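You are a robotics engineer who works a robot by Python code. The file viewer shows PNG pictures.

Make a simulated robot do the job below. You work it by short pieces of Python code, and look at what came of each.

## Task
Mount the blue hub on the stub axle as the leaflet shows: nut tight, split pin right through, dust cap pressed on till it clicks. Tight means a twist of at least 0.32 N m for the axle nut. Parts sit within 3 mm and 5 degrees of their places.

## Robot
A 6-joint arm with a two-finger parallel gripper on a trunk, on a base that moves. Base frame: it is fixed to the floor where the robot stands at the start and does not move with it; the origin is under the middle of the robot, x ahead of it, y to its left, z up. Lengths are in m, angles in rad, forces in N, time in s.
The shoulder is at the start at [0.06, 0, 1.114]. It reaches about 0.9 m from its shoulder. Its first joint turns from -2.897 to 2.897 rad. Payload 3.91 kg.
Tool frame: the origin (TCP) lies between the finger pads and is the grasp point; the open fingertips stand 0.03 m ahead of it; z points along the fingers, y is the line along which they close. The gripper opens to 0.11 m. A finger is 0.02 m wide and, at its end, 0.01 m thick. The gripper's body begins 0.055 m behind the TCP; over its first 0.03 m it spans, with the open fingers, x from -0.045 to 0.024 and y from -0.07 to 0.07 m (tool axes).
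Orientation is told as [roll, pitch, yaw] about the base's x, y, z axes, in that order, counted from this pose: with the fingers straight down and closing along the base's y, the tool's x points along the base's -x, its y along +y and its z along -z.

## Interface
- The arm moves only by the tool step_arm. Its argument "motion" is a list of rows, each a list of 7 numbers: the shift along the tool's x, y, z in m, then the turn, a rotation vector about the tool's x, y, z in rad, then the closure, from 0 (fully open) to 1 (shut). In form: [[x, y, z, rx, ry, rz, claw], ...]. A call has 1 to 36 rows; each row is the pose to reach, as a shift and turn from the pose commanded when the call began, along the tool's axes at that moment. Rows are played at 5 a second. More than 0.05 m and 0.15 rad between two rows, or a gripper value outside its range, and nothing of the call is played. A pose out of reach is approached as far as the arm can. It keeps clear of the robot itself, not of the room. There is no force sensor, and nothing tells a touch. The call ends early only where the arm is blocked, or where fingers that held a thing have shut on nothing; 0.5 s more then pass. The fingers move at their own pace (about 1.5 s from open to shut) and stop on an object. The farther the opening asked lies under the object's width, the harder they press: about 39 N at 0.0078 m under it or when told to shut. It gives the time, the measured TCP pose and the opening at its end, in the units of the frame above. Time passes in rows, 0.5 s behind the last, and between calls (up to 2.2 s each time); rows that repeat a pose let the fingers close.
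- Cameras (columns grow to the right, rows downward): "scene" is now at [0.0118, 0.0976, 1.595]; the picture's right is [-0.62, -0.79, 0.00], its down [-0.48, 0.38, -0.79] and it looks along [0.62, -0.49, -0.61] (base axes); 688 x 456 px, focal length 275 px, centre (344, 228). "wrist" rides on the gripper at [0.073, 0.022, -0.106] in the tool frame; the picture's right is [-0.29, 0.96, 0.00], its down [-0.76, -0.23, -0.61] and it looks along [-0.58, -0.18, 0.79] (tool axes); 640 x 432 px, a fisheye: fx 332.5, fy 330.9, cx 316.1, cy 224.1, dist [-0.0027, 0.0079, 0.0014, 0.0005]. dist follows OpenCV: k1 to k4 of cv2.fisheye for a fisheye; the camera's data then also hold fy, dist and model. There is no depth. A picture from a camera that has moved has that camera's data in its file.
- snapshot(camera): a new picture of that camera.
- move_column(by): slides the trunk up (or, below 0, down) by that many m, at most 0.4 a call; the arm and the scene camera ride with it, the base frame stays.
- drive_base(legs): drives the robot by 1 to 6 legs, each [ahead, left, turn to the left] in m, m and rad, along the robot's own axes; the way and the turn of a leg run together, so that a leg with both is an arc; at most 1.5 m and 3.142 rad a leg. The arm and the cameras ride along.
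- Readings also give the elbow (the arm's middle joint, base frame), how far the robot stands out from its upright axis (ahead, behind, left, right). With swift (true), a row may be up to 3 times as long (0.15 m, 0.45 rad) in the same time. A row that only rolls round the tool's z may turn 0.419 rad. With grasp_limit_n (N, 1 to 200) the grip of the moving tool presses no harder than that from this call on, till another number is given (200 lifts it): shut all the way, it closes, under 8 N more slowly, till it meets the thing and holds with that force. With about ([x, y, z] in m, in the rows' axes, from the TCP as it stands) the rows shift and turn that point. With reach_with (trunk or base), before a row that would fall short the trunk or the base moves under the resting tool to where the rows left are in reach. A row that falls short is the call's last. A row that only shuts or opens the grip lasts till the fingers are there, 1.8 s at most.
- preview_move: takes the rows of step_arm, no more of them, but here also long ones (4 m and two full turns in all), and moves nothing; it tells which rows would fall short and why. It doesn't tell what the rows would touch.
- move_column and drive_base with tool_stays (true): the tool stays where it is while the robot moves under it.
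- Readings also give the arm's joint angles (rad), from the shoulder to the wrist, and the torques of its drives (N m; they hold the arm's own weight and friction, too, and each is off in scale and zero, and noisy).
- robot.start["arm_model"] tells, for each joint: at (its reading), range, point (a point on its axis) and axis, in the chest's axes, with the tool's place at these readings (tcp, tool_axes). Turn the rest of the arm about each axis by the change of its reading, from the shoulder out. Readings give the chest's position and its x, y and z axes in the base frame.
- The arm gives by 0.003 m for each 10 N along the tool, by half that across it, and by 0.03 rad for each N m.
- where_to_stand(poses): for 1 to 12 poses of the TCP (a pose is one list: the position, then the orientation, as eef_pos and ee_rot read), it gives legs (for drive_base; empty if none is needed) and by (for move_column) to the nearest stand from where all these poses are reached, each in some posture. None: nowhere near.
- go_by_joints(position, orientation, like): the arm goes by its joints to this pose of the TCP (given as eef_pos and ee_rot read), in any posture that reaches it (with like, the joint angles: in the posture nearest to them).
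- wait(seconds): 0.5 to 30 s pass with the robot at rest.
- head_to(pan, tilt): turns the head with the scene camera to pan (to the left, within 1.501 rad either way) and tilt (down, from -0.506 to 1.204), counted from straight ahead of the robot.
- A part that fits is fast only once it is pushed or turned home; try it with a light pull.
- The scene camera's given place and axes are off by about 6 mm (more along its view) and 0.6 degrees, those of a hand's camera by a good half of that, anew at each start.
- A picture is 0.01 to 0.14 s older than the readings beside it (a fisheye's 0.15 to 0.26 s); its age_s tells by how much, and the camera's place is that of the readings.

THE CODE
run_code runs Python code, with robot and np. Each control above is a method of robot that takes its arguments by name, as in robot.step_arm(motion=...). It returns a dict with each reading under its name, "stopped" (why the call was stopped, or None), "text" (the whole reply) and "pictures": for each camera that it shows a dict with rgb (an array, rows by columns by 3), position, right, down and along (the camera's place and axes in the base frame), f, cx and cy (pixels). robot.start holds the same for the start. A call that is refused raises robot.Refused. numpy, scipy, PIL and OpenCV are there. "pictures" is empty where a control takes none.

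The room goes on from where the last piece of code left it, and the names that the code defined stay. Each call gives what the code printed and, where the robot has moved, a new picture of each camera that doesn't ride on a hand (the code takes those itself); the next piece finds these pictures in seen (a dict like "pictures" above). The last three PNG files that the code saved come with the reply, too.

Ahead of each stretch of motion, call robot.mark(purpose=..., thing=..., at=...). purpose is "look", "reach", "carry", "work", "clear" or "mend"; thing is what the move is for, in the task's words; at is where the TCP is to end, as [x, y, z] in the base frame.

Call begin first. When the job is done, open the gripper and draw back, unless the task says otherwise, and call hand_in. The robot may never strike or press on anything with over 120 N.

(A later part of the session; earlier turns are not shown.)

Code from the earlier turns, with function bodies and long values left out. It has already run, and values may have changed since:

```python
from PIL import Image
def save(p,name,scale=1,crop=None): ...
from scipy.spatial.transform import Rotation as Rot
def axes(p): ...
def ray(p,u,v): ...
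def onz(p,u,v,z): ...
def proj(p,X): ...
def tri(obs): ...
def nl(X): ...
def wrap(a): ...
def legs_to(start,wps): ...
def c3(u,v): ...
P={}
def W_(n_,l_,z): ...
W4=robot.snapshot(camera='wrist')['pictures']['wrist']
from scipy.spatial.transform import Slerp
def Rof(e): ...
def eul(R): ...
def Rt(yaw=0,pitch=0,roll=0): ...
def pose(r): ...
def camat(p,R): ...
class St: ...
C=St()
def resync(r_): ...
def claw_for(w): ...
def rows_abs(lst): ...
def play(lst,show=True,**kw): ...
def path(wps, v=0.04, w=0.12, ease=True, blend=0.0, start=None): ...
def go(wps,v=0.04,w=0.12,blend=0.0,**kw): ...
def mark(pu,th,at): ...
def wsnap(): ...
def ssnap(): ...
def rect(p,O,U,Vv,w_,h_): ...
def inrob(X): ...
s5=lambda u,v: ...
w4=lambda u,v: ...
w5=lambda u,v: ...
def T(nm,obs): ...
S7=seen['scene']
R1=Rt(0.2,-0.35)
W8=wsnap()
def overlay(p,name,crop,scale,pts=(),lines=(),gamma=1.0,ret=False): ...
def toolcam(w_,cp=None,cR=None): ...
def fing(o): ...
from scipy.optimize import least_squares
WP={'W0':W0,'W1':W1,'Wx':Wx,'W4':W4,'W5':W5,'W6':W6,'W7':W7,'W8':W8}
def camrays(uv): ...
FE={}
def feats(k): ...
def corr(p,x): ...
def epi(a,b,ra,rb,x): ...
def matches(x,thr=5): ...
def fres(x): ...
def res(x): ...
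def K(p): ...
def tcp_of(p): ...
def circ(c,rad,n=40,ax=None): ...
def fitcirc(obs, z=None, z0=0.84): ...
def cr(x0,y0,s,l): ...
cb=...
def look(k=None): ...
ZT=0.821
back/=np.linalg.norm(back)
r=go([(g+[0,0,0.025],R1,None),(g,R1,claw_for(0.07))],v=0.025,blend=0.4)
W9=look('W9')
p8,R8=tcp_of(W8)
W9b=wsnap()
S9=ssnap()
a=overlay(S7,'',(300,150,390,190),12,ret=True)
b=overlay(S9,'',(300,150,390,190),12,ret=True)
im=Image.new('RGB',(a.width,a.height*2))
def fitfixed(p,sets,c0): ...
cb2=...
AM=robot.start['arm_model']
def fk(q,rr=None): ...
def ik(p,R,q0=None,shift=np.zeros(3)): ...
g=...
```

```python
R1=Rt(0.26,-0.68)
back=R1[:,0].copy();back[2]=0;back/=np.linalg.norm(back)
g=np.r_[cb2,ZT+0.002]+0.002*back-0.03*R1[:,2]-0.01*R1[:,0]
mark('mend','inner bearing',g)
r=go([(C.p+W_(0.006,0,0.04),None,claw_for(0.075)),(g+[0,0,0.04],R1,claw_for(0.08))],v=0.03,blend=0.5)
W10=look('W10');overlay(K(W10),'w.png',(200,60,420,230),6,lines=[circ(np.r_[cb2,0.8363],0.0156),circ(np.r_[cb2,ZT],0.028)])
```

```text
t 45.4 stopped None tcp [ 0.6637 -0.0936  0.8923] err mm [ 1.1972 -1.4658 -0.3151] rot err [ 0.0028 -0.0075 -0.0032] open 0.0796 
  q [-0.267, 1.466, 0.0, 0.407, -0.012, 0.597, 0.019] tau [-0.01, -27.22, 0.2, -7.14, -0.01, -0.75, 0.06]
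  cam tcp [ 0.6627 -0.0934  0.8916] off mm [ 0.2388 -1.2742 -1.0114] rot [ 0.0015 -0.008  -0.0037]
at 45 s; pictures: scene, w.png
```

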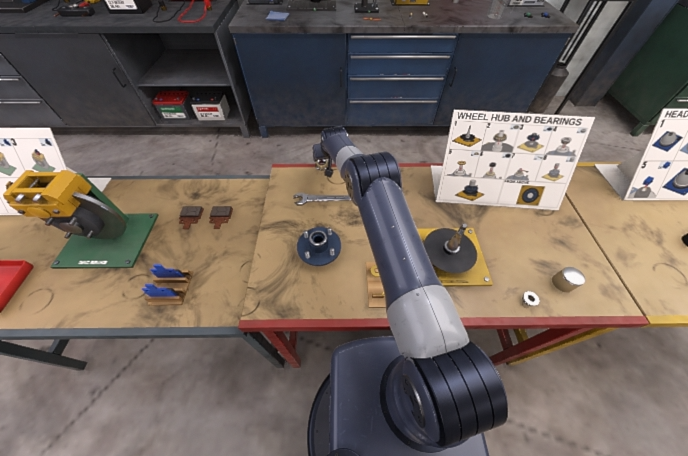

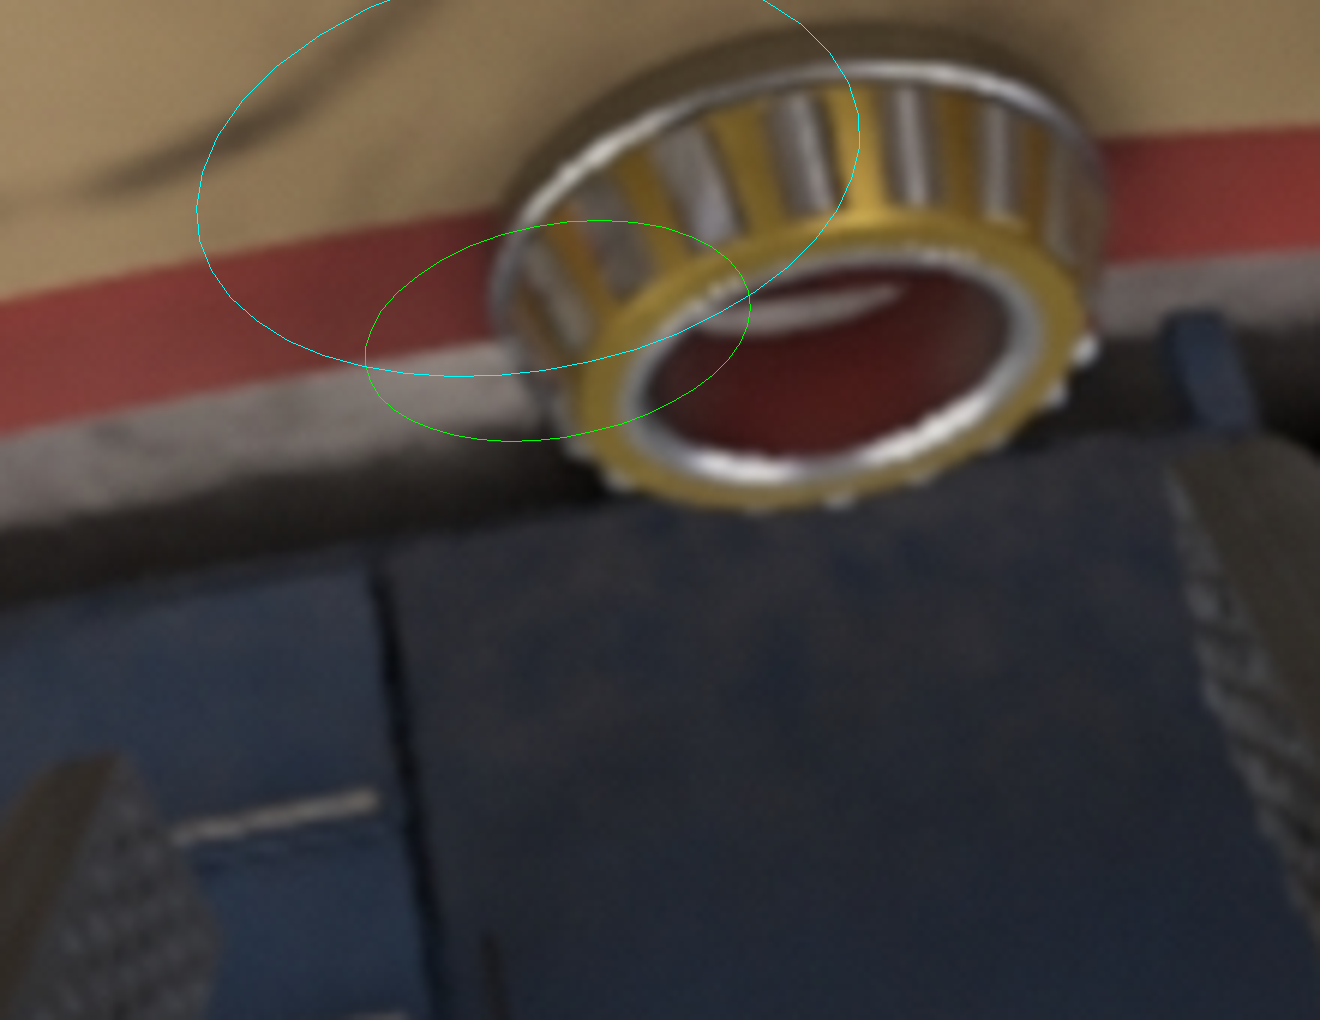

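```python
S10=seen['scene']
cb3=fitfixed(K(W10),[(0.8363,0.0156,cr(200,60,6,[(645,395),(700,325),(800,280),(900,265),(1008,325),(940,410),(780,455)])),(0.821,0.028,cr(200,60,6,[(870,22),(700,65),(560,155),(1030,60)]))],cb2)
c_,_=fitcirc([(K(W10),cr(200,60,6,[(645,395),(700,325),(800,280),(900,265),(1008,325),(940,410),(780,455)]))],z=0.838)
print('edge',[nl(onz(K(W10),u,v,ZT)) for u,v in cr(200,60,6,[(480,345),(1130,262),(790,298)])])
def stack(ims,name,horiz=False):
    if horiz:
        im=Image.new('RGB',(sum(a.width for a in ims),max(a.height for a in ims)));x=0
        for a in ims: im.paste(a,(x,0));x+=a.width
    else:
        im=Image.new('RGB',(max(a.width for a in ims),sum(a.height for a in ims)));y=0
        for a in ims: im.paste(a,(0,y));y+=a.height
    im.save(name)
print(W9['age_s'],W9b['age_s'],S9['age_s'],W10['age_s'],S10['age_s'])
print(nl(onz(S7,300+522/12,150+268/12,0.837)),nl(onz(S9,300+262/12,150+(635-480)/12,0.837)))
stack([overlay(p,'',(300,150,360,180),14,ret=True) for p in(S9,S10)],'b.png')
```

```text
[ 0.639  -0.1191  0.    ] [ 1.   0.1 -0.4  0.  -0.2 -1.7 -1.5  0.2 -1.4 -1.8  0. ]
circle [ 0.6424 -0.118   0.838 ] dia 0.0296 res [ 0.9 -0.3 -0.7  0.1  0.7 -0.3 -0.4]
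edge [array([ 0.6279, -0.0896,  0.821 ]), array([ 0.6286, -0.1529,  0.821 ]), array([ 0.6285, -0.119 ,  0.821 ])]
0.183 0.183 0.033 0.179 0.03
[ 0.6925 -0.0376  0.837 ] [ 0.6394 -0.1238  0.837 ]
at 45 s; pictures: b.png
```

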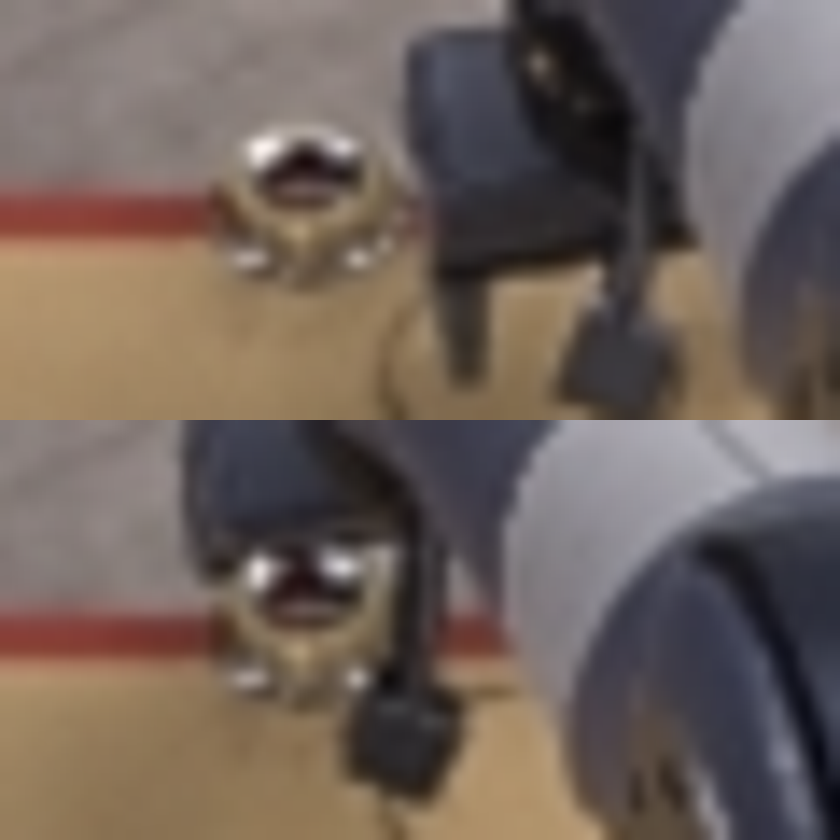

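```python
R1=Rt(0.28,-0.74)
g=W_(0.639,-0.119,ZT+0.0015)-0.03*R1[:,2]-0.01*R1[:,0]
print(ik(g,R1))
mark('mend','inner bearing',g)
r=go([(g+[0,0,0.028],R1,None),(g,R1,None)],v=0.018,blend=0.3)
W11=look('W11');overlay(K(W11),'w.png',(200,80,420,250),6,lines=[circ(np.r_[cb3,0.8355],0.0156),circ(np.r_[cb3,ZT],0.028)])
```

```text
(array([-0.291,  1.608,  0.   ,  0.258, -0.017,  0.534,  0.024]), 0.0)
t 47.3 stopped None tcp [ 0.6526 -0.1137  0.8538] err mm [1.2173 1.7094 2.4031] rot err [-0.0008  0.0081  0.0031] open 0.0796 
  q [-0.286, 1.593, 0.0, 0.286, -0.014, 0.513, 0.016] tau [0.35, -27.29, 0.27, -7.14, 0.12, -0.76, -0.03]
  cam tcp [ 0.6521 -0.1149  0.8532] off mm [0.7314 0.5966 1.7936] rot [0.0004 0.0063 0.0011]
at 47 s; pictures: scene, w.png
```

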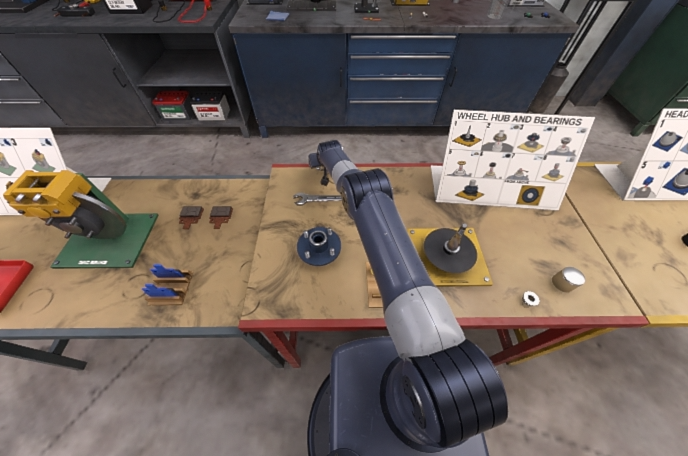

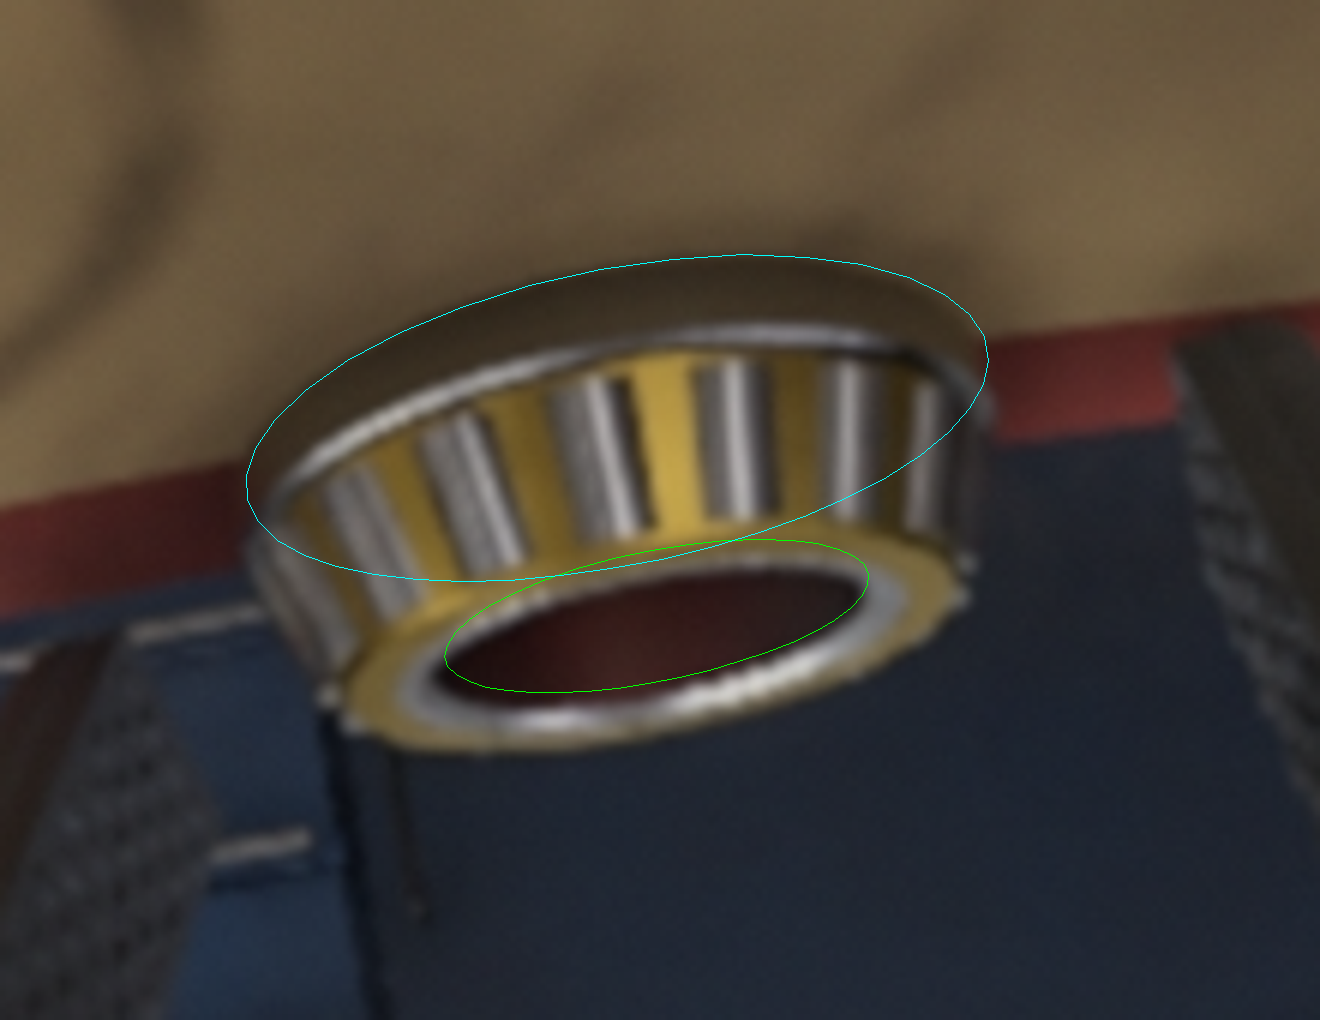

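```python
ct,rt=fitcirc([(K(W10),cr(200,60,6,[(645,395),(700,325),(800,280),(900,265),(1008,325),(940,410),(780,455)])),(K(W11),cr(200,80,6,[(434,675),(520,620),(650,583),(780,568),(870,600),(780,655),(650,692),(520,707)]))])
cbm,rb_=fitcirc([(K(W10),cr(200,60,6,[(870,22),(700,65),(560,155),(1030,60)])),(K(W11),cr(200,80,6,[(245,485),(330,375),(540,283),(750,252),(900,280),(985,350)]))],z0=0.821)
print('corner',nl(C.p+0.03*C.R[:,2]+0.01*C.R[:,0]),C.R.T@(cbm-C.p))
```

```text
circle [ 0.6424 -0.118   0.8379] dia 0.0288 res [ 1.4  0.1 -0.3  0.4  1.1  0.1  0.1  1.  -1.  -1.5 -0.3  1.4 -0.9 -1.5  0. ]
circle [ 0.6378 -0.1197  0.8203] dia 0.0558 res [ 0.7 -0.7 -1.1  0.4  0.8  0.2  0.2  0.4 -0.6 -0.2]
corner [ 0.6396 -0.1184  0.8244] [0.0112 0.0007 0.0344]
at 47 s; pictures: none, as the robot has not moved
```

```python
g=C.p+W_(-0.0005,-0.0007,-0.0028)
r=play([(g,C.R,claw_for(0.068)),(g,C.R,1.0)])
W12=look();
mark('carry','inner bearing',P['axle']+[0,0,-0.07])
r=go([(C.p+W_(0.012,0.003,0.015),None,None),(C.p+W_(0.06,0.03,0.045),None,None)],v=0.025,blend=0.4)
W13=look('W13')
stack([overlay(K(p),'',(200,100,420,240),5,ret=True) for p in(W12,W13)],'w.png')
```

```text
t 48.5 stopped None tcp [ 0.653  -0.1143  0.8505] err mm [1.4475 1.2865 0.1094] rot err [ 0.0051 -0.0068  0.0006] open 0.0545 
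  q [-0.288, 1.606, 0.0, 0.269, -0.017, 0.527, 0.019] tau [0.23, -28.38, 0.29, -8.03, 0.02, -0.98, 0.03]
  cam tcp [ 0.6515 -0.1152  0.851 ] off mm [-0.1116  0.3262  0.6538] rot [ 0.003  -0.0048 -0.0005]
t 49.9 stopped None tcp [ 0.7118 -0.0836  0.893 ] err mm [ 0.3277  1.6213 -3.0444] rot err [ 0.001  -0.0034  0.0024] open 0.0545 
  q [-0.271, 1.285, 0.0, 0.836, 0.012, 0.281, -0.021] tau [-0.23, -26.63, 0.19, -6.63, -0.03, -1.0, 0.06]
  cam tcp [ 0.7122 -0.0865  0.8929] off mm [ 0.7199 -1.2542 -3.1751] rot [-0.0006 -0.0038  0.0023]
at 50 s; pictures: scene, w.png
```

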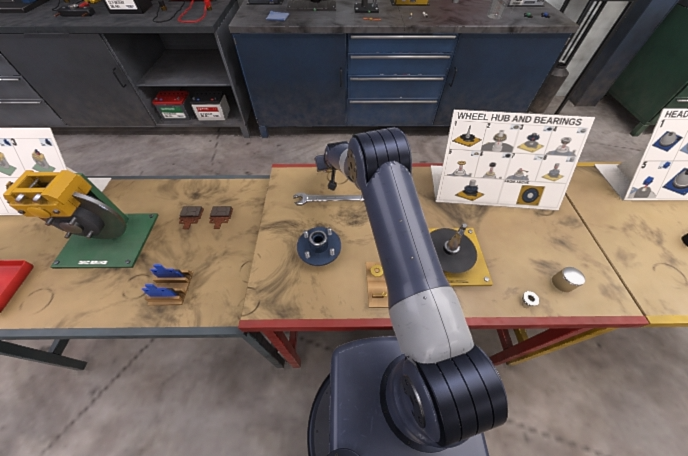

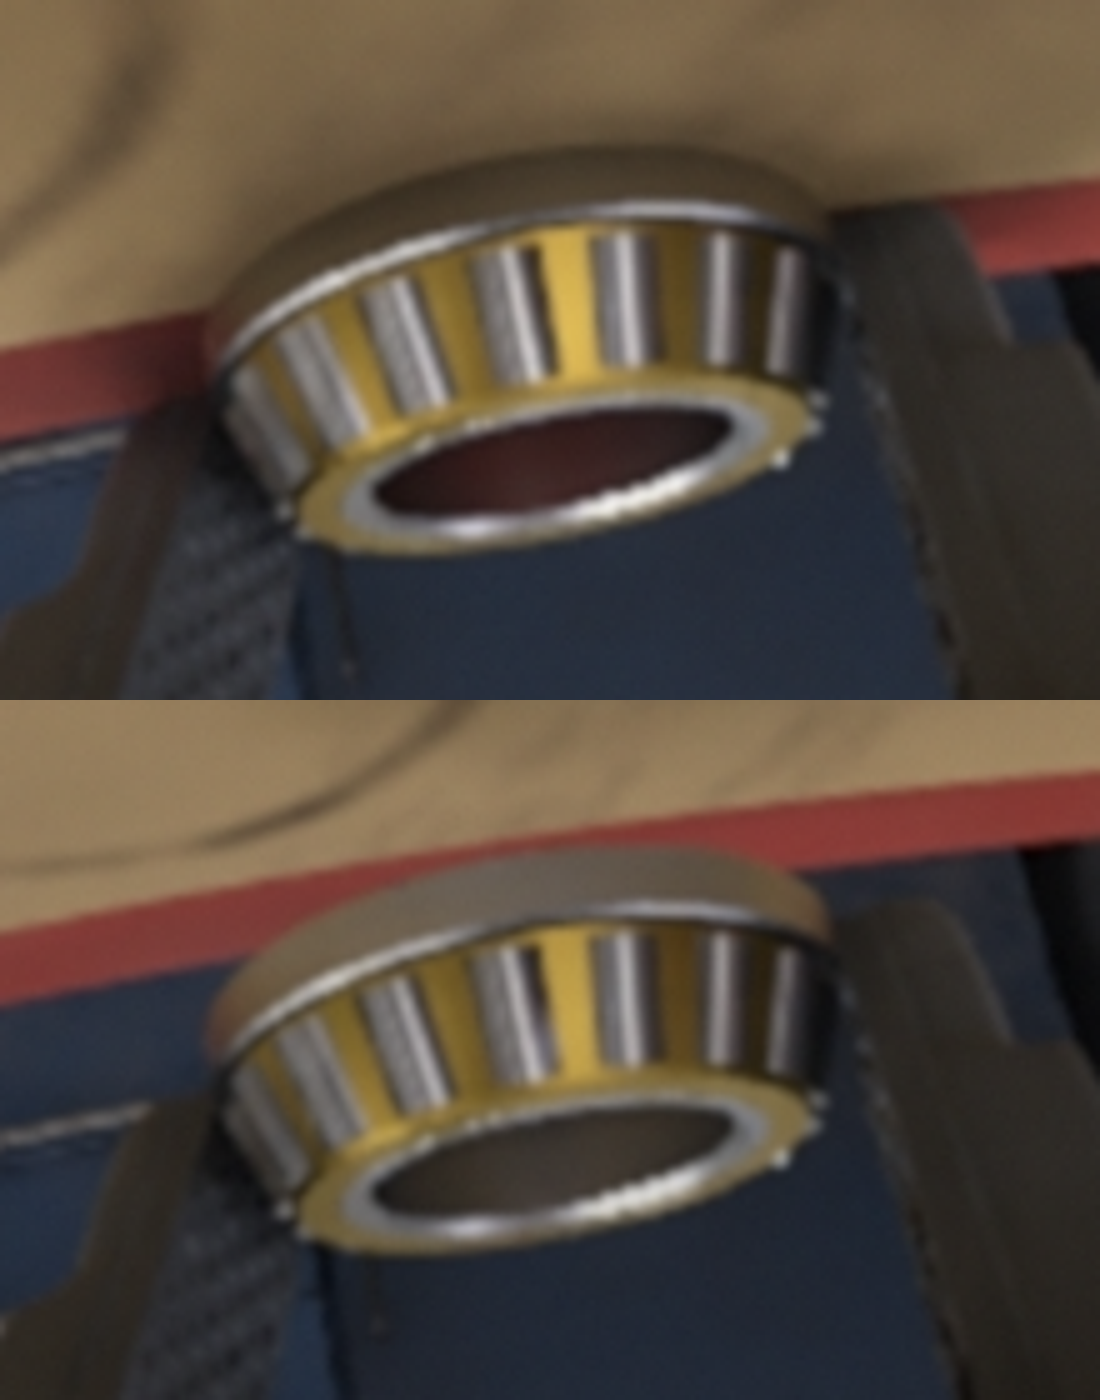

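```python
p12,R12=tcp_of(W12)
cbm,rb_=fitcirc([(K(W12),cr(200,100,5,[(208,335),(270,255),(400,190),(520,158),(640,145),(760,167),(830,222)]))],z=0.8207)
ct,rt=fitcirc([(K(W12),cr(200,100,5,[(372,492),(450,443),(560,413),(670,402),(738,428),(660,473),(550,505),(440,517)]))],z=0.8368)
hb=R12.T@(cbm-p12);hz=R12.T@np.array([0,0,1.]);print(hb,R12.T@(ct-p12),hz)
def Rz(a): return Rot.from_rotvec([0,0,a]).as_matrix()
AX=P['axle'].copy()
for yaws in[(-0.28-0.17,-0.28-0.42),(0.1,0.1),(-0.1,-0.28)]:
    Ra,Rb=Rz(yaws[0])@R12,Rz(yaws[1])@R12
    l=path([(W_(1.0,0.19,1.0)-Ra@hb,Ra,None),(np.r_[AX[:2],0.998]-Rb@hb,Rb,None),(np.r_[AX[:2],0.876]-Rb@hb,Rb,None)])
    q=None;print(yaws)
    for p,R,c in l: q,e=ik(p,R,q);print(q,e)
```

```text
circle [ 0.6354 -0.1197  0.8207] dia 0.057 res [ 0.2 -0.3 -0.2  0.1  0.5 -0.3 -0. ]
circle [ 0.6366 -0.1193  0.8368] dia 0.0296 res [ 1.2 -0.7 -1.   0.2  1.7 -0.9 -1.   0.5]
[0.0082 0.     0.0336] [-0.0018 -0.0001  0.021 ] [-0.6747 -0.0037 -0.7381]
(-0.45000000000000007, -0.7)
[-0.264  1.224  0.     0.943 -0.023  0.236  0.025] 0.0
[-0.244  1.128  0.     1.114 -0.123  0.162  0.139] 0.0
[-0.222  1.04   0.     1.264 -0.319  0.104  0.349] 0.0
[-0.198  0.957  0.     1.399 -0.753  0.064  0.796] 0.0
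[-0.17   0.878  0.     1.523 -1.527  0.052  1.58 ] 0.0
[-0.138  0.8    0.     1.637 -2.1    0.067  2.161] 0.0
[-0.101  0.723  0.     1.743 -2.37   0.087  2.434] 0.0
[-0.058  0.646  0.     1.84  -2.52   0.102  2.582] 0.0
[-0.008  0.568  0.     1.929 -2.628  0.108  2.684] 0.0
[ 0.05   0.488  0.     2.01  -2.737  0.105  2.78 ] 0.0
[ 0.117  0.406  0.     2.081 -2.862  0.091  2.885] 0.0005
[ 0.191  0.349  0.     2.134 -2.862  0.084  2.876] 0.0024
[ 0.279  0.329  0.     2.166 -2.862  0.097  2.879] 0.0031
[ 0.372  0.316  0.     2.188 -2.862  0.104  2.878] 0.0043
[ 0.381  0.404  0.     2.205 -2.862  0.207  2.896] 0.0098
[ 0.354  0.544  0.     2.209 -2.862  0.35   2.927] 0.0168
[ 0.33   0.692  0.     2.198 -2.862  0.485  2.961] 0.023
[ 0.32   0.76   0.     2.188 -2.862  0.541  2.976] 0.0254
(0.1, 0.1)
[-0.257  1.224  0.     0.943  0.076  0.236 -0.097] 0.0
[-0.223  1.128  0.     1.114  0.28   0.168 -0.331] 0.0
[-0.185  1.041  0.     1.263  0.651  0.128 -0.737] 0.0
[-0.143  0.959  0.     1.396  1.122  0.124 -1.247] 0.0
[-0.095  0.881  0.     1.516  1.456  0.151 -1.625] 0.0
[-0.04   0.805  0.     1.624  1.611  0.192 -1.83 ] 0.0
[ 0.022  0.732  0.     1.722  1.655  0.239 -1.931] 0.0
[ 0.093  0.66   0.     1.808  1.635  0.29  -1.974] 0.0
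[ 0.173  0.59   0.     1.883  1.576  0.345 -1.985] 0.0
[ 0.263  0.522  0.     1.946  1.492  0.407 -1.978] 0.0
[ 0.364  0.457  0.     1.996  1.394  0.478 -1.964] 0.0
[ 0.48   0.422  0.     2.021  1.314  0.555 -1.98 ] 0.0
[ 0.606  0.426  0.     2.019  1.254  0.632 -2.023] 0.0
[ 0.728  0.439  0.     2.002  1.189  0.707 -2.06 ] 0.0
[ 0.77   0.517  0.     2.005  1.255  0.704 -2.191] 0.0
[ 0.77   0.634  0.     2.013  1.404  0.674 -2.383] 0.0
[ 0.77   0.758  0.     2.006  1.551  0.663 -2.57 ] 0.0
[ 0.77   0.815  0.     1.997  1.614  0.663 -2.649] 0.0
(-0.1, -0.28)
[-0.259  1.224  0.     0.943  0.04   0.236 -0.053] 0.0
[-0.231  1.128  0.     1.114  0.138  0.162 -0.164] 0.0
[-0.199  1.04   0.     1.265  0.364  0.105 -0.407] 0.0
[-0.163  0.957  0.     1.4    0.872  0.073 -0.936] 0.0
[-0.122  0.878  0.     1.523  1.517  0.077 -1.606] 0.0
[-0.075  0.801  0.     1.635  1.848  0.106 -1.966] 0.0
[-0.022  0.725  0.     1.738  1.948  0.141 -2.101] 0.0
[ 0.039  0.65   0.     1.831  1.94   0.178 -2.134] 0.0
[ 0.11   0.575  0.     1.914  1.871  0.216 -2.113] 0.0
[ 0.191  0.501  0.     1.986  1.764  0.258 -2.062] 0.0
[ 0.284  0.428  0.     2.047  1.633  0.308 -1.995] 0.0
[ 0.388  0.379  0.     2.091  1.561  0.351 -1.977] 0.0
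[ 0.497  0.364  0.     2.118  1.559  0.379 -2.012] 0.0
[ 0.61   0.358  0.     2.132  1.541  0.408 -2.034] 0.0
[ 0.648  0.442  0.     2.149  1.754  0.425 -2.281] 0.0
[ 0.648  0.578  0.     2.158  2.041  0.472 -2.599] 0.0
[ 0.648  0.721  0.     2.149  2.245  0.545 -2.832] 0.0
[ 0.648  0.786  0.     2.14   2.312  0.582 -2.911] 0.0
at 50 s; pictures: none, as the robot has not moved
```

```python
hb=R12.T@(W_(0.6365,-0.1195,0.821)-p12)
Rb=Rz(0.1)@R12
mark('carry','inner bearing',np.r_[AX[:2],0.876]-Rb@hb)
r=go([(W_(0.84,0.04,0.945)-Rb@hb,Rb,None),(W_(1.03,0.215,1.0)-Rb@hb,Rb,None)],v=0.04,blend=1.5)
W14=look('W14');overlay(K(W14),'w.png',(0,0,640,300),2.4,pts=[AX,P['shoulder']])
```

```text
t 53.7 stopped None tcp [1.0449 0.2195 1.0288] err mm [ 0.4602 -1.2655 -1.2444] rot err [-0.0025  0.0081  0.0027] open 0.0545 
  q [0.536, 0.403, 0.0, 2.061, 1.328, 0.588, -2.046] tau [-0.15, -11.26, 0.18, -4.91, 0.58, 0.4, -0.03]
  cam tcp [1.0452 0.2189 1.0296] off mm [ 0.7571 -1.8299 -0.4607] rot [-0.0043  0.0082  0.0029]
at 54 s; pictures: scene, w.png
```

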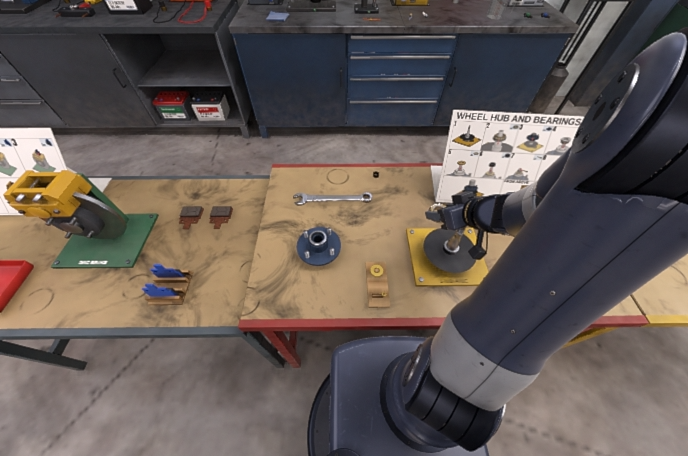

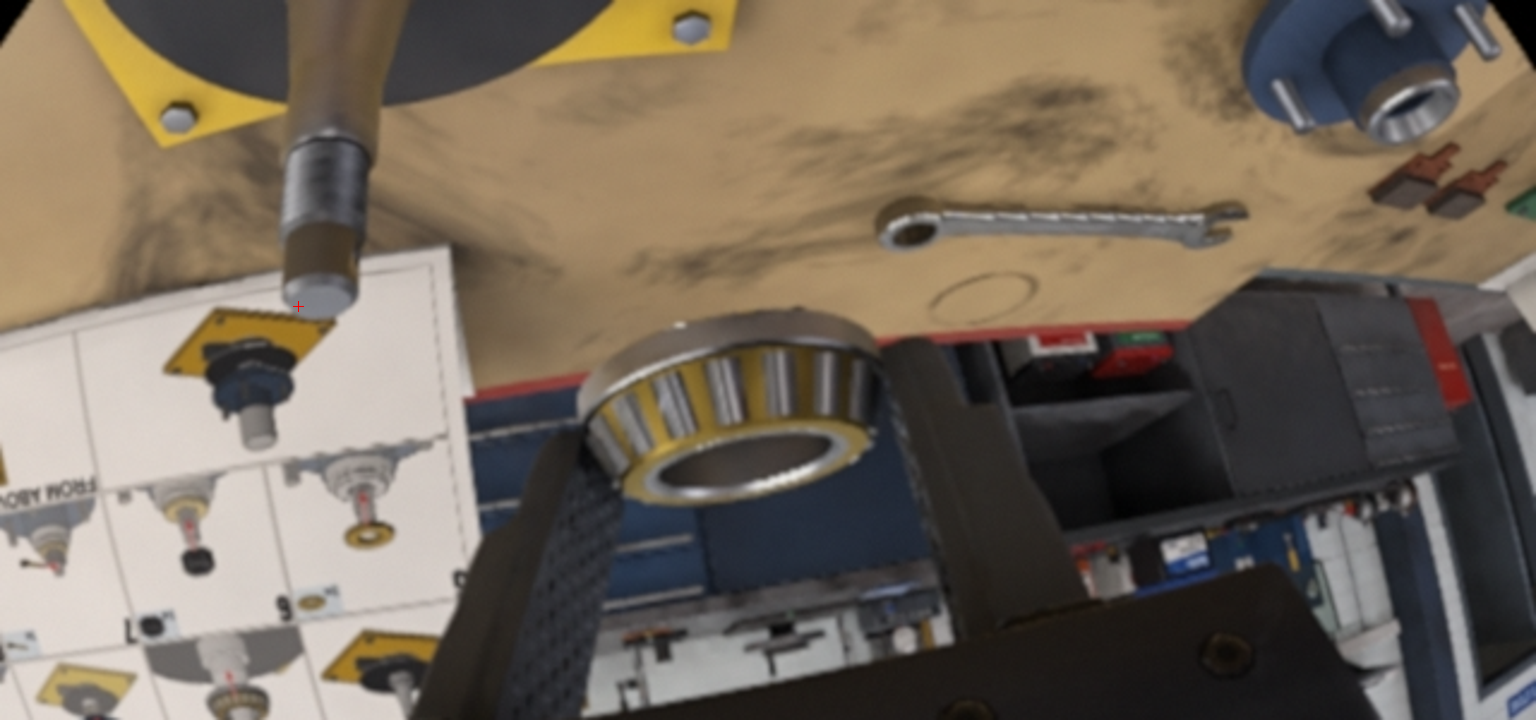

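```python
T('axle',[(K(W14),320/2.4,301/2.4),(K(W4),100+658/4,110+714/4)])
AX=P['axle'].copy()
r=go([(np.r_[AX[:2],0.998]-Rb@hb,Rb,None)],v=0.03)
W15=look('W15')
overlay(K(W14),'a.png',(90,30,180,140),9,pts=[AX])
overlay(K(W15),'b.png',(220,0,390,220),5,pts=[AX])
```

```text
axle [1.0527 0.2851 0.9824] [[-3.6, 1.9], [0.9, -0.3]]
t 54.8 stopped None tcp [1.0673 0.2971 1.0267] err mm [ 0.1324  6.2625 -1.3444] rot err [ 0.0012 -0.0011 -0.0003] open 0.0545 
  q [0.763, 0.459, 0.0, 1.976, 1.164, 0.726, -2.063] tau [0.14, -12.6, 0.24, -4.56, 0.63, 0.38, -0.01]
  cam tcp [1.0664 0.2945 1.0268] off mm [-0.7201  3.7141 -1.2403] rot [ 0.0021 -0.0031 -0.0029]
at 55 s; pictures: scene, a.png, b.png
```

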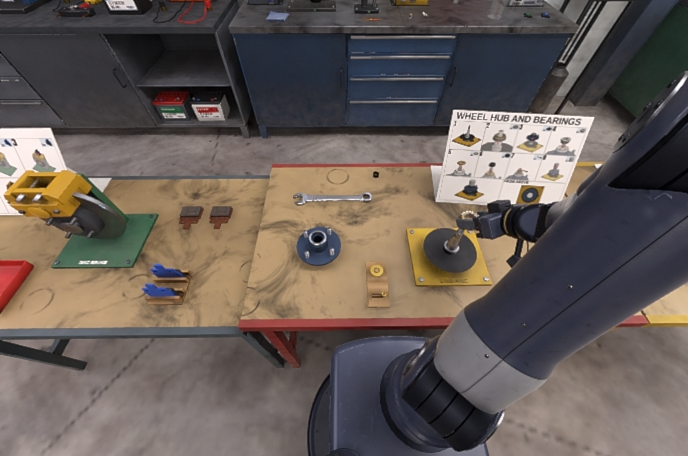

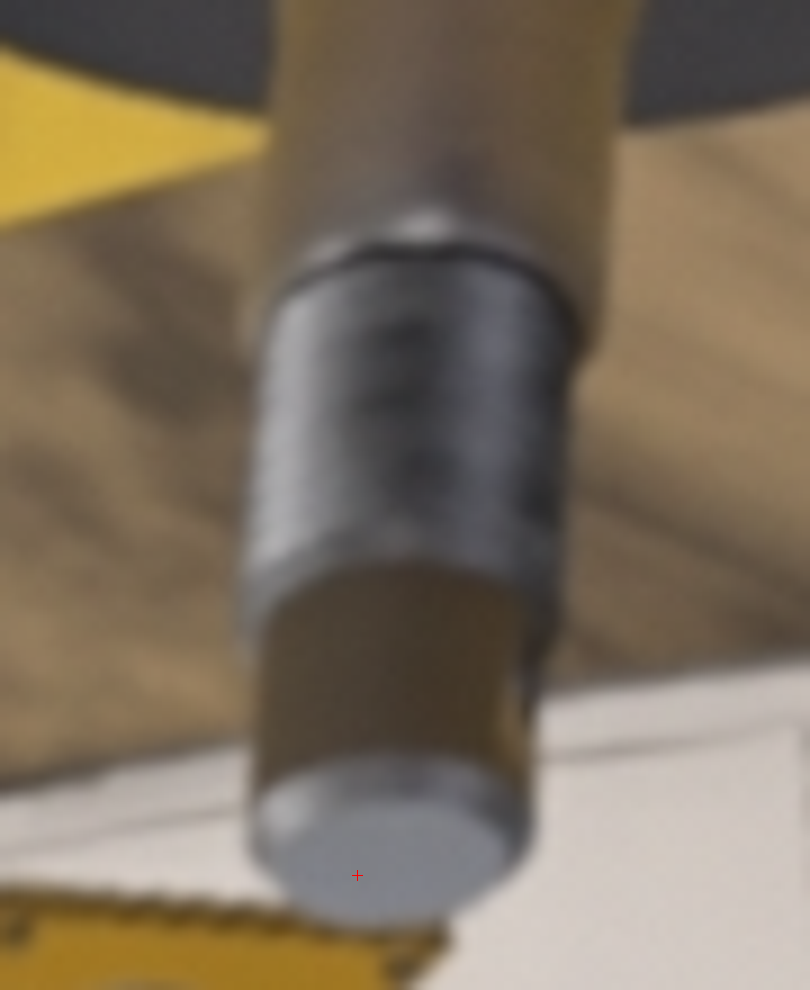

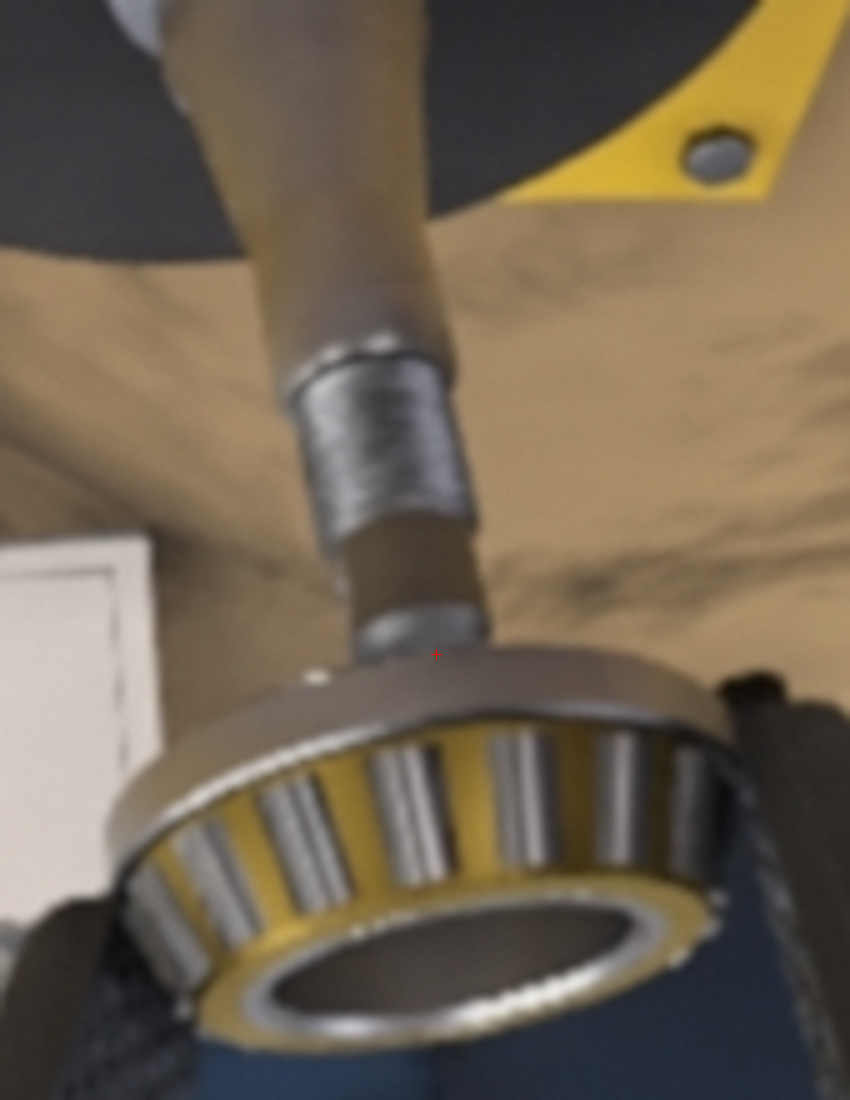

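```python
r15=r
r=robot.wait(seconds=0.5);C.r=r;print(nl(np.array(r['eef_pos'])),r['joint angles'],nl(fk(r['joint angles'])[0]),nl(fk(r15['joint angles'],r15)[0]),r['chest position'],r15['chest position'],r['robot x, y, heading'],r['chest axes'])
W15b=look('W15')
stack([overlay(K(p),'',(250,40,340,150),8,pts=[AX],ret=True) for p in(W15,W15b)],'b.png',True)
```

```text
[1.0671 0.2968 1.0267] [0.761, 0.459, 0.0, 1.977, 1.166, 0.724, -2.063] [1.0667 0.2958 1.0263] [1.0669 0.2964 1.0265] [1.2016, -0.8962, 1.1137] [1.2016, -0.8961, 1.1137] [1.2002, -0.898, 2.425] [[-0.753, 0.658, -0.0004], [-0.658, -0.753, 0.0001], [-0.0002, 0.0003, 1.0]]
  cam tcp [1.0663 0.2943 1.0269] off mm [-0.188  -0.295   0.0775] rot [ 0.0008 -0.     -0.0008]
at 55 s; pictures: scene, b.png
```

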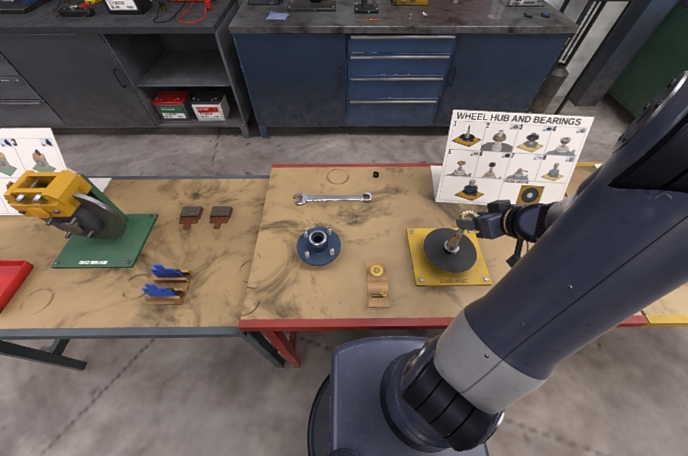

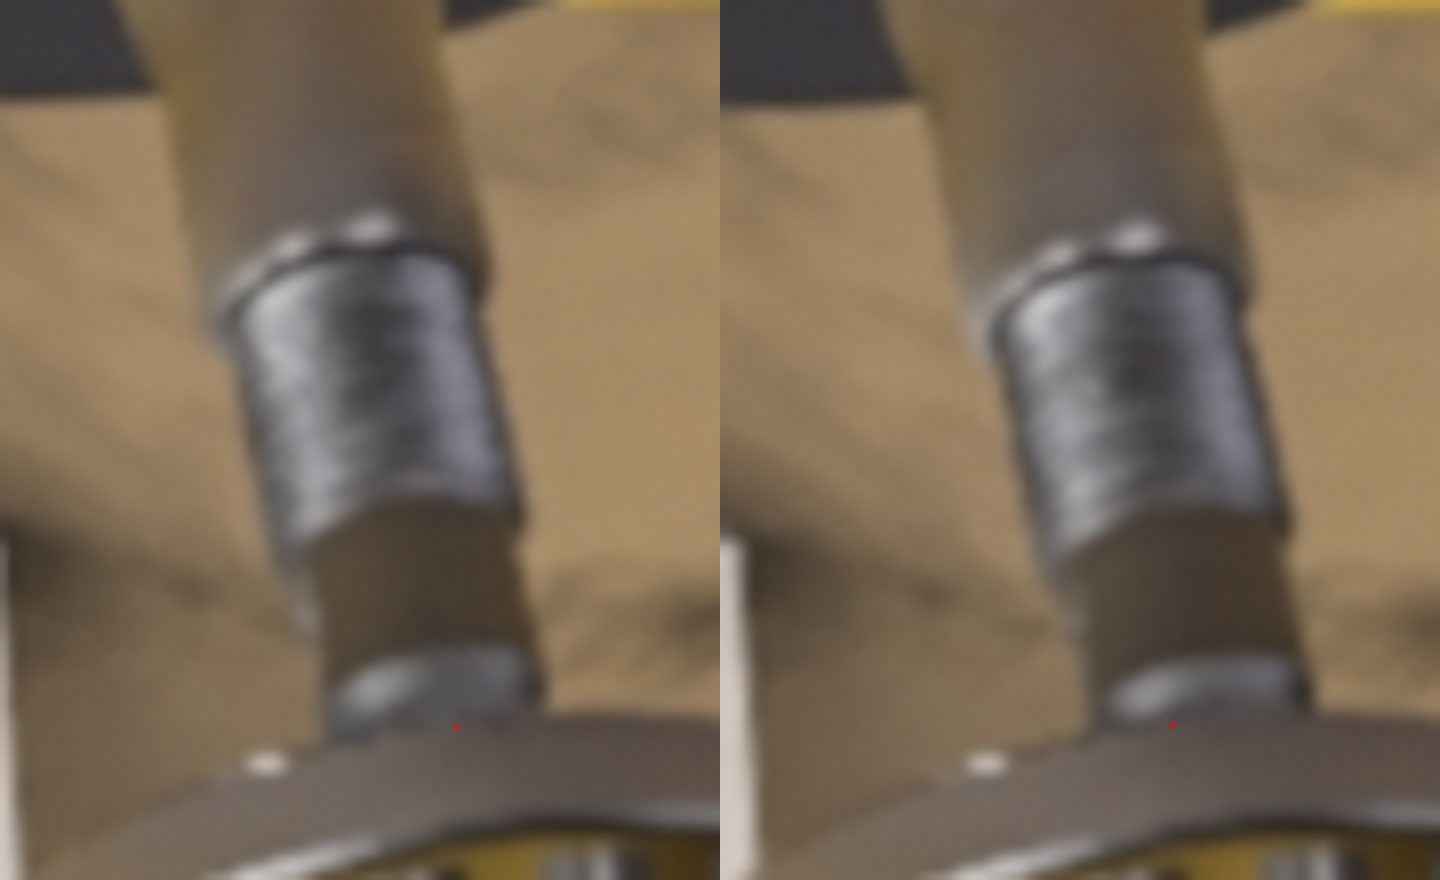

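```python
QS={'W7':[0.086,0.716,0,1.117,0.084,0.843,-0.188],'W8':[-0.206,1.278,0,0.586,-0.005,0.934,0.012],'W9':[-0.199,1.503,0,0.347,0.002,0.934,-0.005],'W10':[-0.267,1.466,0,0.407,-0.012,0.597,0.019],'W11':[-0.286,1.593,0,0.286,-0.014,0.513,0.016],'W13':[-0.271,1.285,0,0.836,0.012,0.281,-0.021],'W14':[0.536,0.403,0,2.061,1.328,0.588,-2.046],'W15':[0.761,0.459,0,1.977,1.166,0.724,-2.063]}
EE={'W7':nl(np.array([0.714,-0.4171,1.1096])),'W8':[0.7274,-0.031,0.9276],'W9':[0.7012,-0.0316,0.8548],'W10':[0.6637,-0.0936,0.8923],'W11':[0.6526,-0.1137,0.8538],'W13':[0.7118,-0.0836,0.893],'W14':[1.0449,0.2195,1.0288],'W15':[1.0671,0.2968,1.0267]}
for k,q in QS.items():
    a,B,_=fk(q);p,R=tcp_of(WP[k]);print(k,'cam-fk',nl(p-a)*1000,'eef-fk',(EE[k]-nl(a))*1000,nl(Rot.from_matrix(R@B.T).as_rotvec()))
overlay(K(W15b),'b.png',(230,0,350,150),8,pts=[AX])
```

```text
W7 cam-fk [ 0.4917 -2.0787  0.9016] eef-fk [ 1.5441 -1.7188  0.5422] [-0.0005  0.0001  0.0009]
W8 cam-fk [-0.5334 -2.3587 -0.5096] eef-fk [-0.5129 -1.8994 -0.9251] [-0.0005  0.0003 -0.001 ]
W9 cam-fk [-0.9177 -2.8491  0.0305] eef-fk [-0.7659 -1.1327  0.1054] [-0.0001  0.0008  0.0001]
W10 cam-fk [-1.8038 -1.7728 -0.7914] eef-fk [-0.8024 -1.9301 -0.0952] [ 0.0005  0.0004 -0.0013]
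W11 cam-fk [-0.2301 -3.7506 -1.772 ] eef-fk [ 0.2948 -2.5967 -1.1626] [ 0.0015 -0.0034  0.0006]
W13 cam-fk [-0.5293 -2.845   0.5342] eef-fk [-0.9128  0.0369  0.6649] [-0.0003 -0.0027  0.0008]
W14 cam-fk [ 1.0605 -2.7483  0.019 ] eef-fk [ 0.7412 -2.1633 -0.7647] [-0.002  -0.0006  0.0006]
W15 cam-fk [-0.4885 -1.5797  0.567 ] eef-fk [0.356  0.9675 0.3853] [ 0.0006 -0.0016 -0.0004]
at 55 s; pictures: b.png
```

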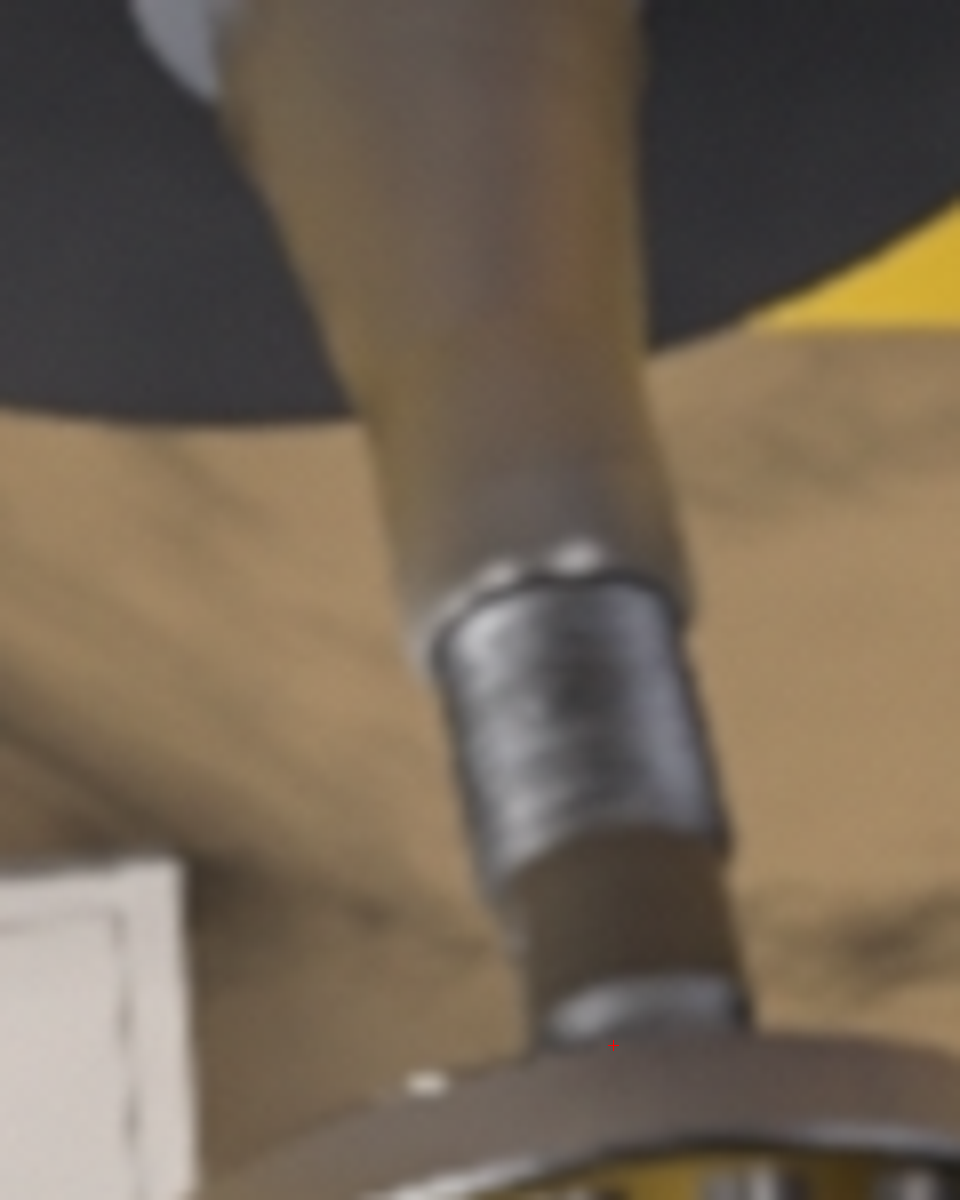

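```python
def path(wps,v=0.04,w=0.12,ease=True,blend=0.0,start=None):
    P_=[start or (C.p,C.R,C.claw)]
    for p,R,c in wps: P_.append((P_[-1][0] if p is None else np.array(p,float),P_[-1][1] if R is None else R,P_[-1][2] if c is None else c))
    TT=[0]
    for a,b in zip(P_[:-1],P_[1:]):
        TT.append(TT[-1]+max(np.linalg.norm(b[0]-a[0])/v,Rot.from_matrix(a[1].T@b[1]).magnitude()/w,1e-3))
    Tt=TT[-1]
    if not ease: sp=np.ones(int(np.ceil(Tt)))
    elif Tt<=1.0: sp=np.array([1,0.03])
    elif Tt<=1.5: sp=np.array([1,0.5,0.03])
    else: sp=np.r_[0.6,np.ones(max(1,int(np.ceil(Tt-1.13)))),0.5,0.03]
    ts=np.clip(np.cumsum(sp)/sp.sum()*Tt,0,Tt)
    sl=Slerp(TT,Rot.from_matrix([x[1] for x in P_]));pts=np.array([x[0] for x in P_])
    f=lambda t:np.array([np.interp(t,TT,pts[:,k]) for k in range(3)])
    out=[]
    for t in ts:
        b=min(blend,t,Tt-t)
        out.append((np.mean([f(t+k) for k in np.linspace(-b,b,9)],0),sl(t).as_matrix(),np.interp(t,TT,[x[2] for x in P_])))
    return out
CH=[([1.2018,-0.8973,1.1138],[[-0.753,0.658,-0.0006],[-0.658,-0.753,-0.0001],[-0.0005,0.0003,1.0]]),([1.1997,-0.8958,1.114],[[-0.753,0.658,-0.0016],[-0.658,-0.753,-0.0008],[-0.0017,0.0004,1.0]])]
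FKB=[W_(-0.0001,-0.0018,0)]*6
LOG=[]
def est(rr,w_=None):
    ps=[pose(rr)]+([tcp_of(w_)] if w_ is not None else [])
    a,B,_=fk(rr['joint angles'],C.chest)
    m=np.mean([x[0] for x in ps],0)
    if len(FKB) and np.linalg.norm(m-a-np.mean(FKB[-8:],0))>0.005:
        print('  chest moved');C.chest=rr;FKB.clear();a,B,_=fk(rr['joint angles'],C.chest)
    FKB.append(m-a);a=a+np.mean(FKB[-8:],0)
    return (m+a)/2,Rot.from_matrix([x[1] for x in ps]+[B]).mean().as_matrix()
C.chest=r
def look(k=None):
    w_=wsnap();p,R=est(C.r,w_);print('  est tcp',nl(p),'off mm',(nl(p-C.p)*1000).round(1),'rot',nl(Rot.from_matrix(R@C.R.T).as_rotvec()))
    C.p,C.R=p,R;LOG.append((k,C.r,w_))
    c=camat(p,R);c['rgb']=w_['rgb']
    if k: WP[k]=c;FE.pop(k,None)
    return c
W15b=look('W15')
def azline(p,pairs):
    out=[]
    for a,b in pairs:
        o,d1=ray(p,*a);o,d2=ray(p,*b);d1=d1[:2]/np.linalg.norm(d1[:2]);d2=d2[:2]/np.linalg.norm(d2[:2]);d=(d1+d2)/np.linalg.norm(d1+d2)
        out.append((o[:2],d,np.linalg.norm(d1-d2)))
    return out
def lateral(p,pairs,X):
    for o,d,an in azline(p,pairs):
        s_=(X[:2]-o)@d;print('  axis at',nl(np.r_[o+d*s_,0]),'dia',round(an*s_,4))
l=cr(230,0,8,[(398,560),(685,560),(455,760),(712,760),(524,980),(740,960)])
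lateral(K(W15b),list(zip(l[::2],l[1::2])),AX)
AX[:2]=W_(1.0527,0.2845,0)[:2]
r=go([(np.r_[AX[:2],0.985]-Rb@hb,Rb,None),(np.r_[AX[:2],0.935]-Rb@hb,Rb,None)],v=0.02)
W16=look('W16');overlay(K(W16),'b.png',(200,0,420,280),5,pts=[AX])
```

```text
est tcp [1.0667 0.2949 1.0266] off mm [ 0.4  0.6 -0.3] rot [-0.0003  0.0014  0.0008]
  axis at [1.053  0.2838 0.    ] dia 0.0179
  axis at [1.053  0.2839 0.    ] dia 0.0154
  axis at [1.053  0.2837 0.    ] dia 0.0127
t 56.7 stopped None tcp [1.0673 0.2897 0.9653] err mm [ 0.1425 -0.5897  0.2556] rot err [ 0.0026 -0.0006 -0.0016] open 0.0545 
  q [0.75, 0.627, 0.0, 2.009, 1.407, 0.661, -2.363] tau [-0.25, -14.15, 0.2, -3.71, 0.36, 0.69, 0.05]
  est tcp [1.0674 0.2893 0.9657] off mm [ 0.2 -0.9  0.7] rot [ 0.0019 -0.0011 -0.0025]
at 57 s; pictures: scene, b.png
```

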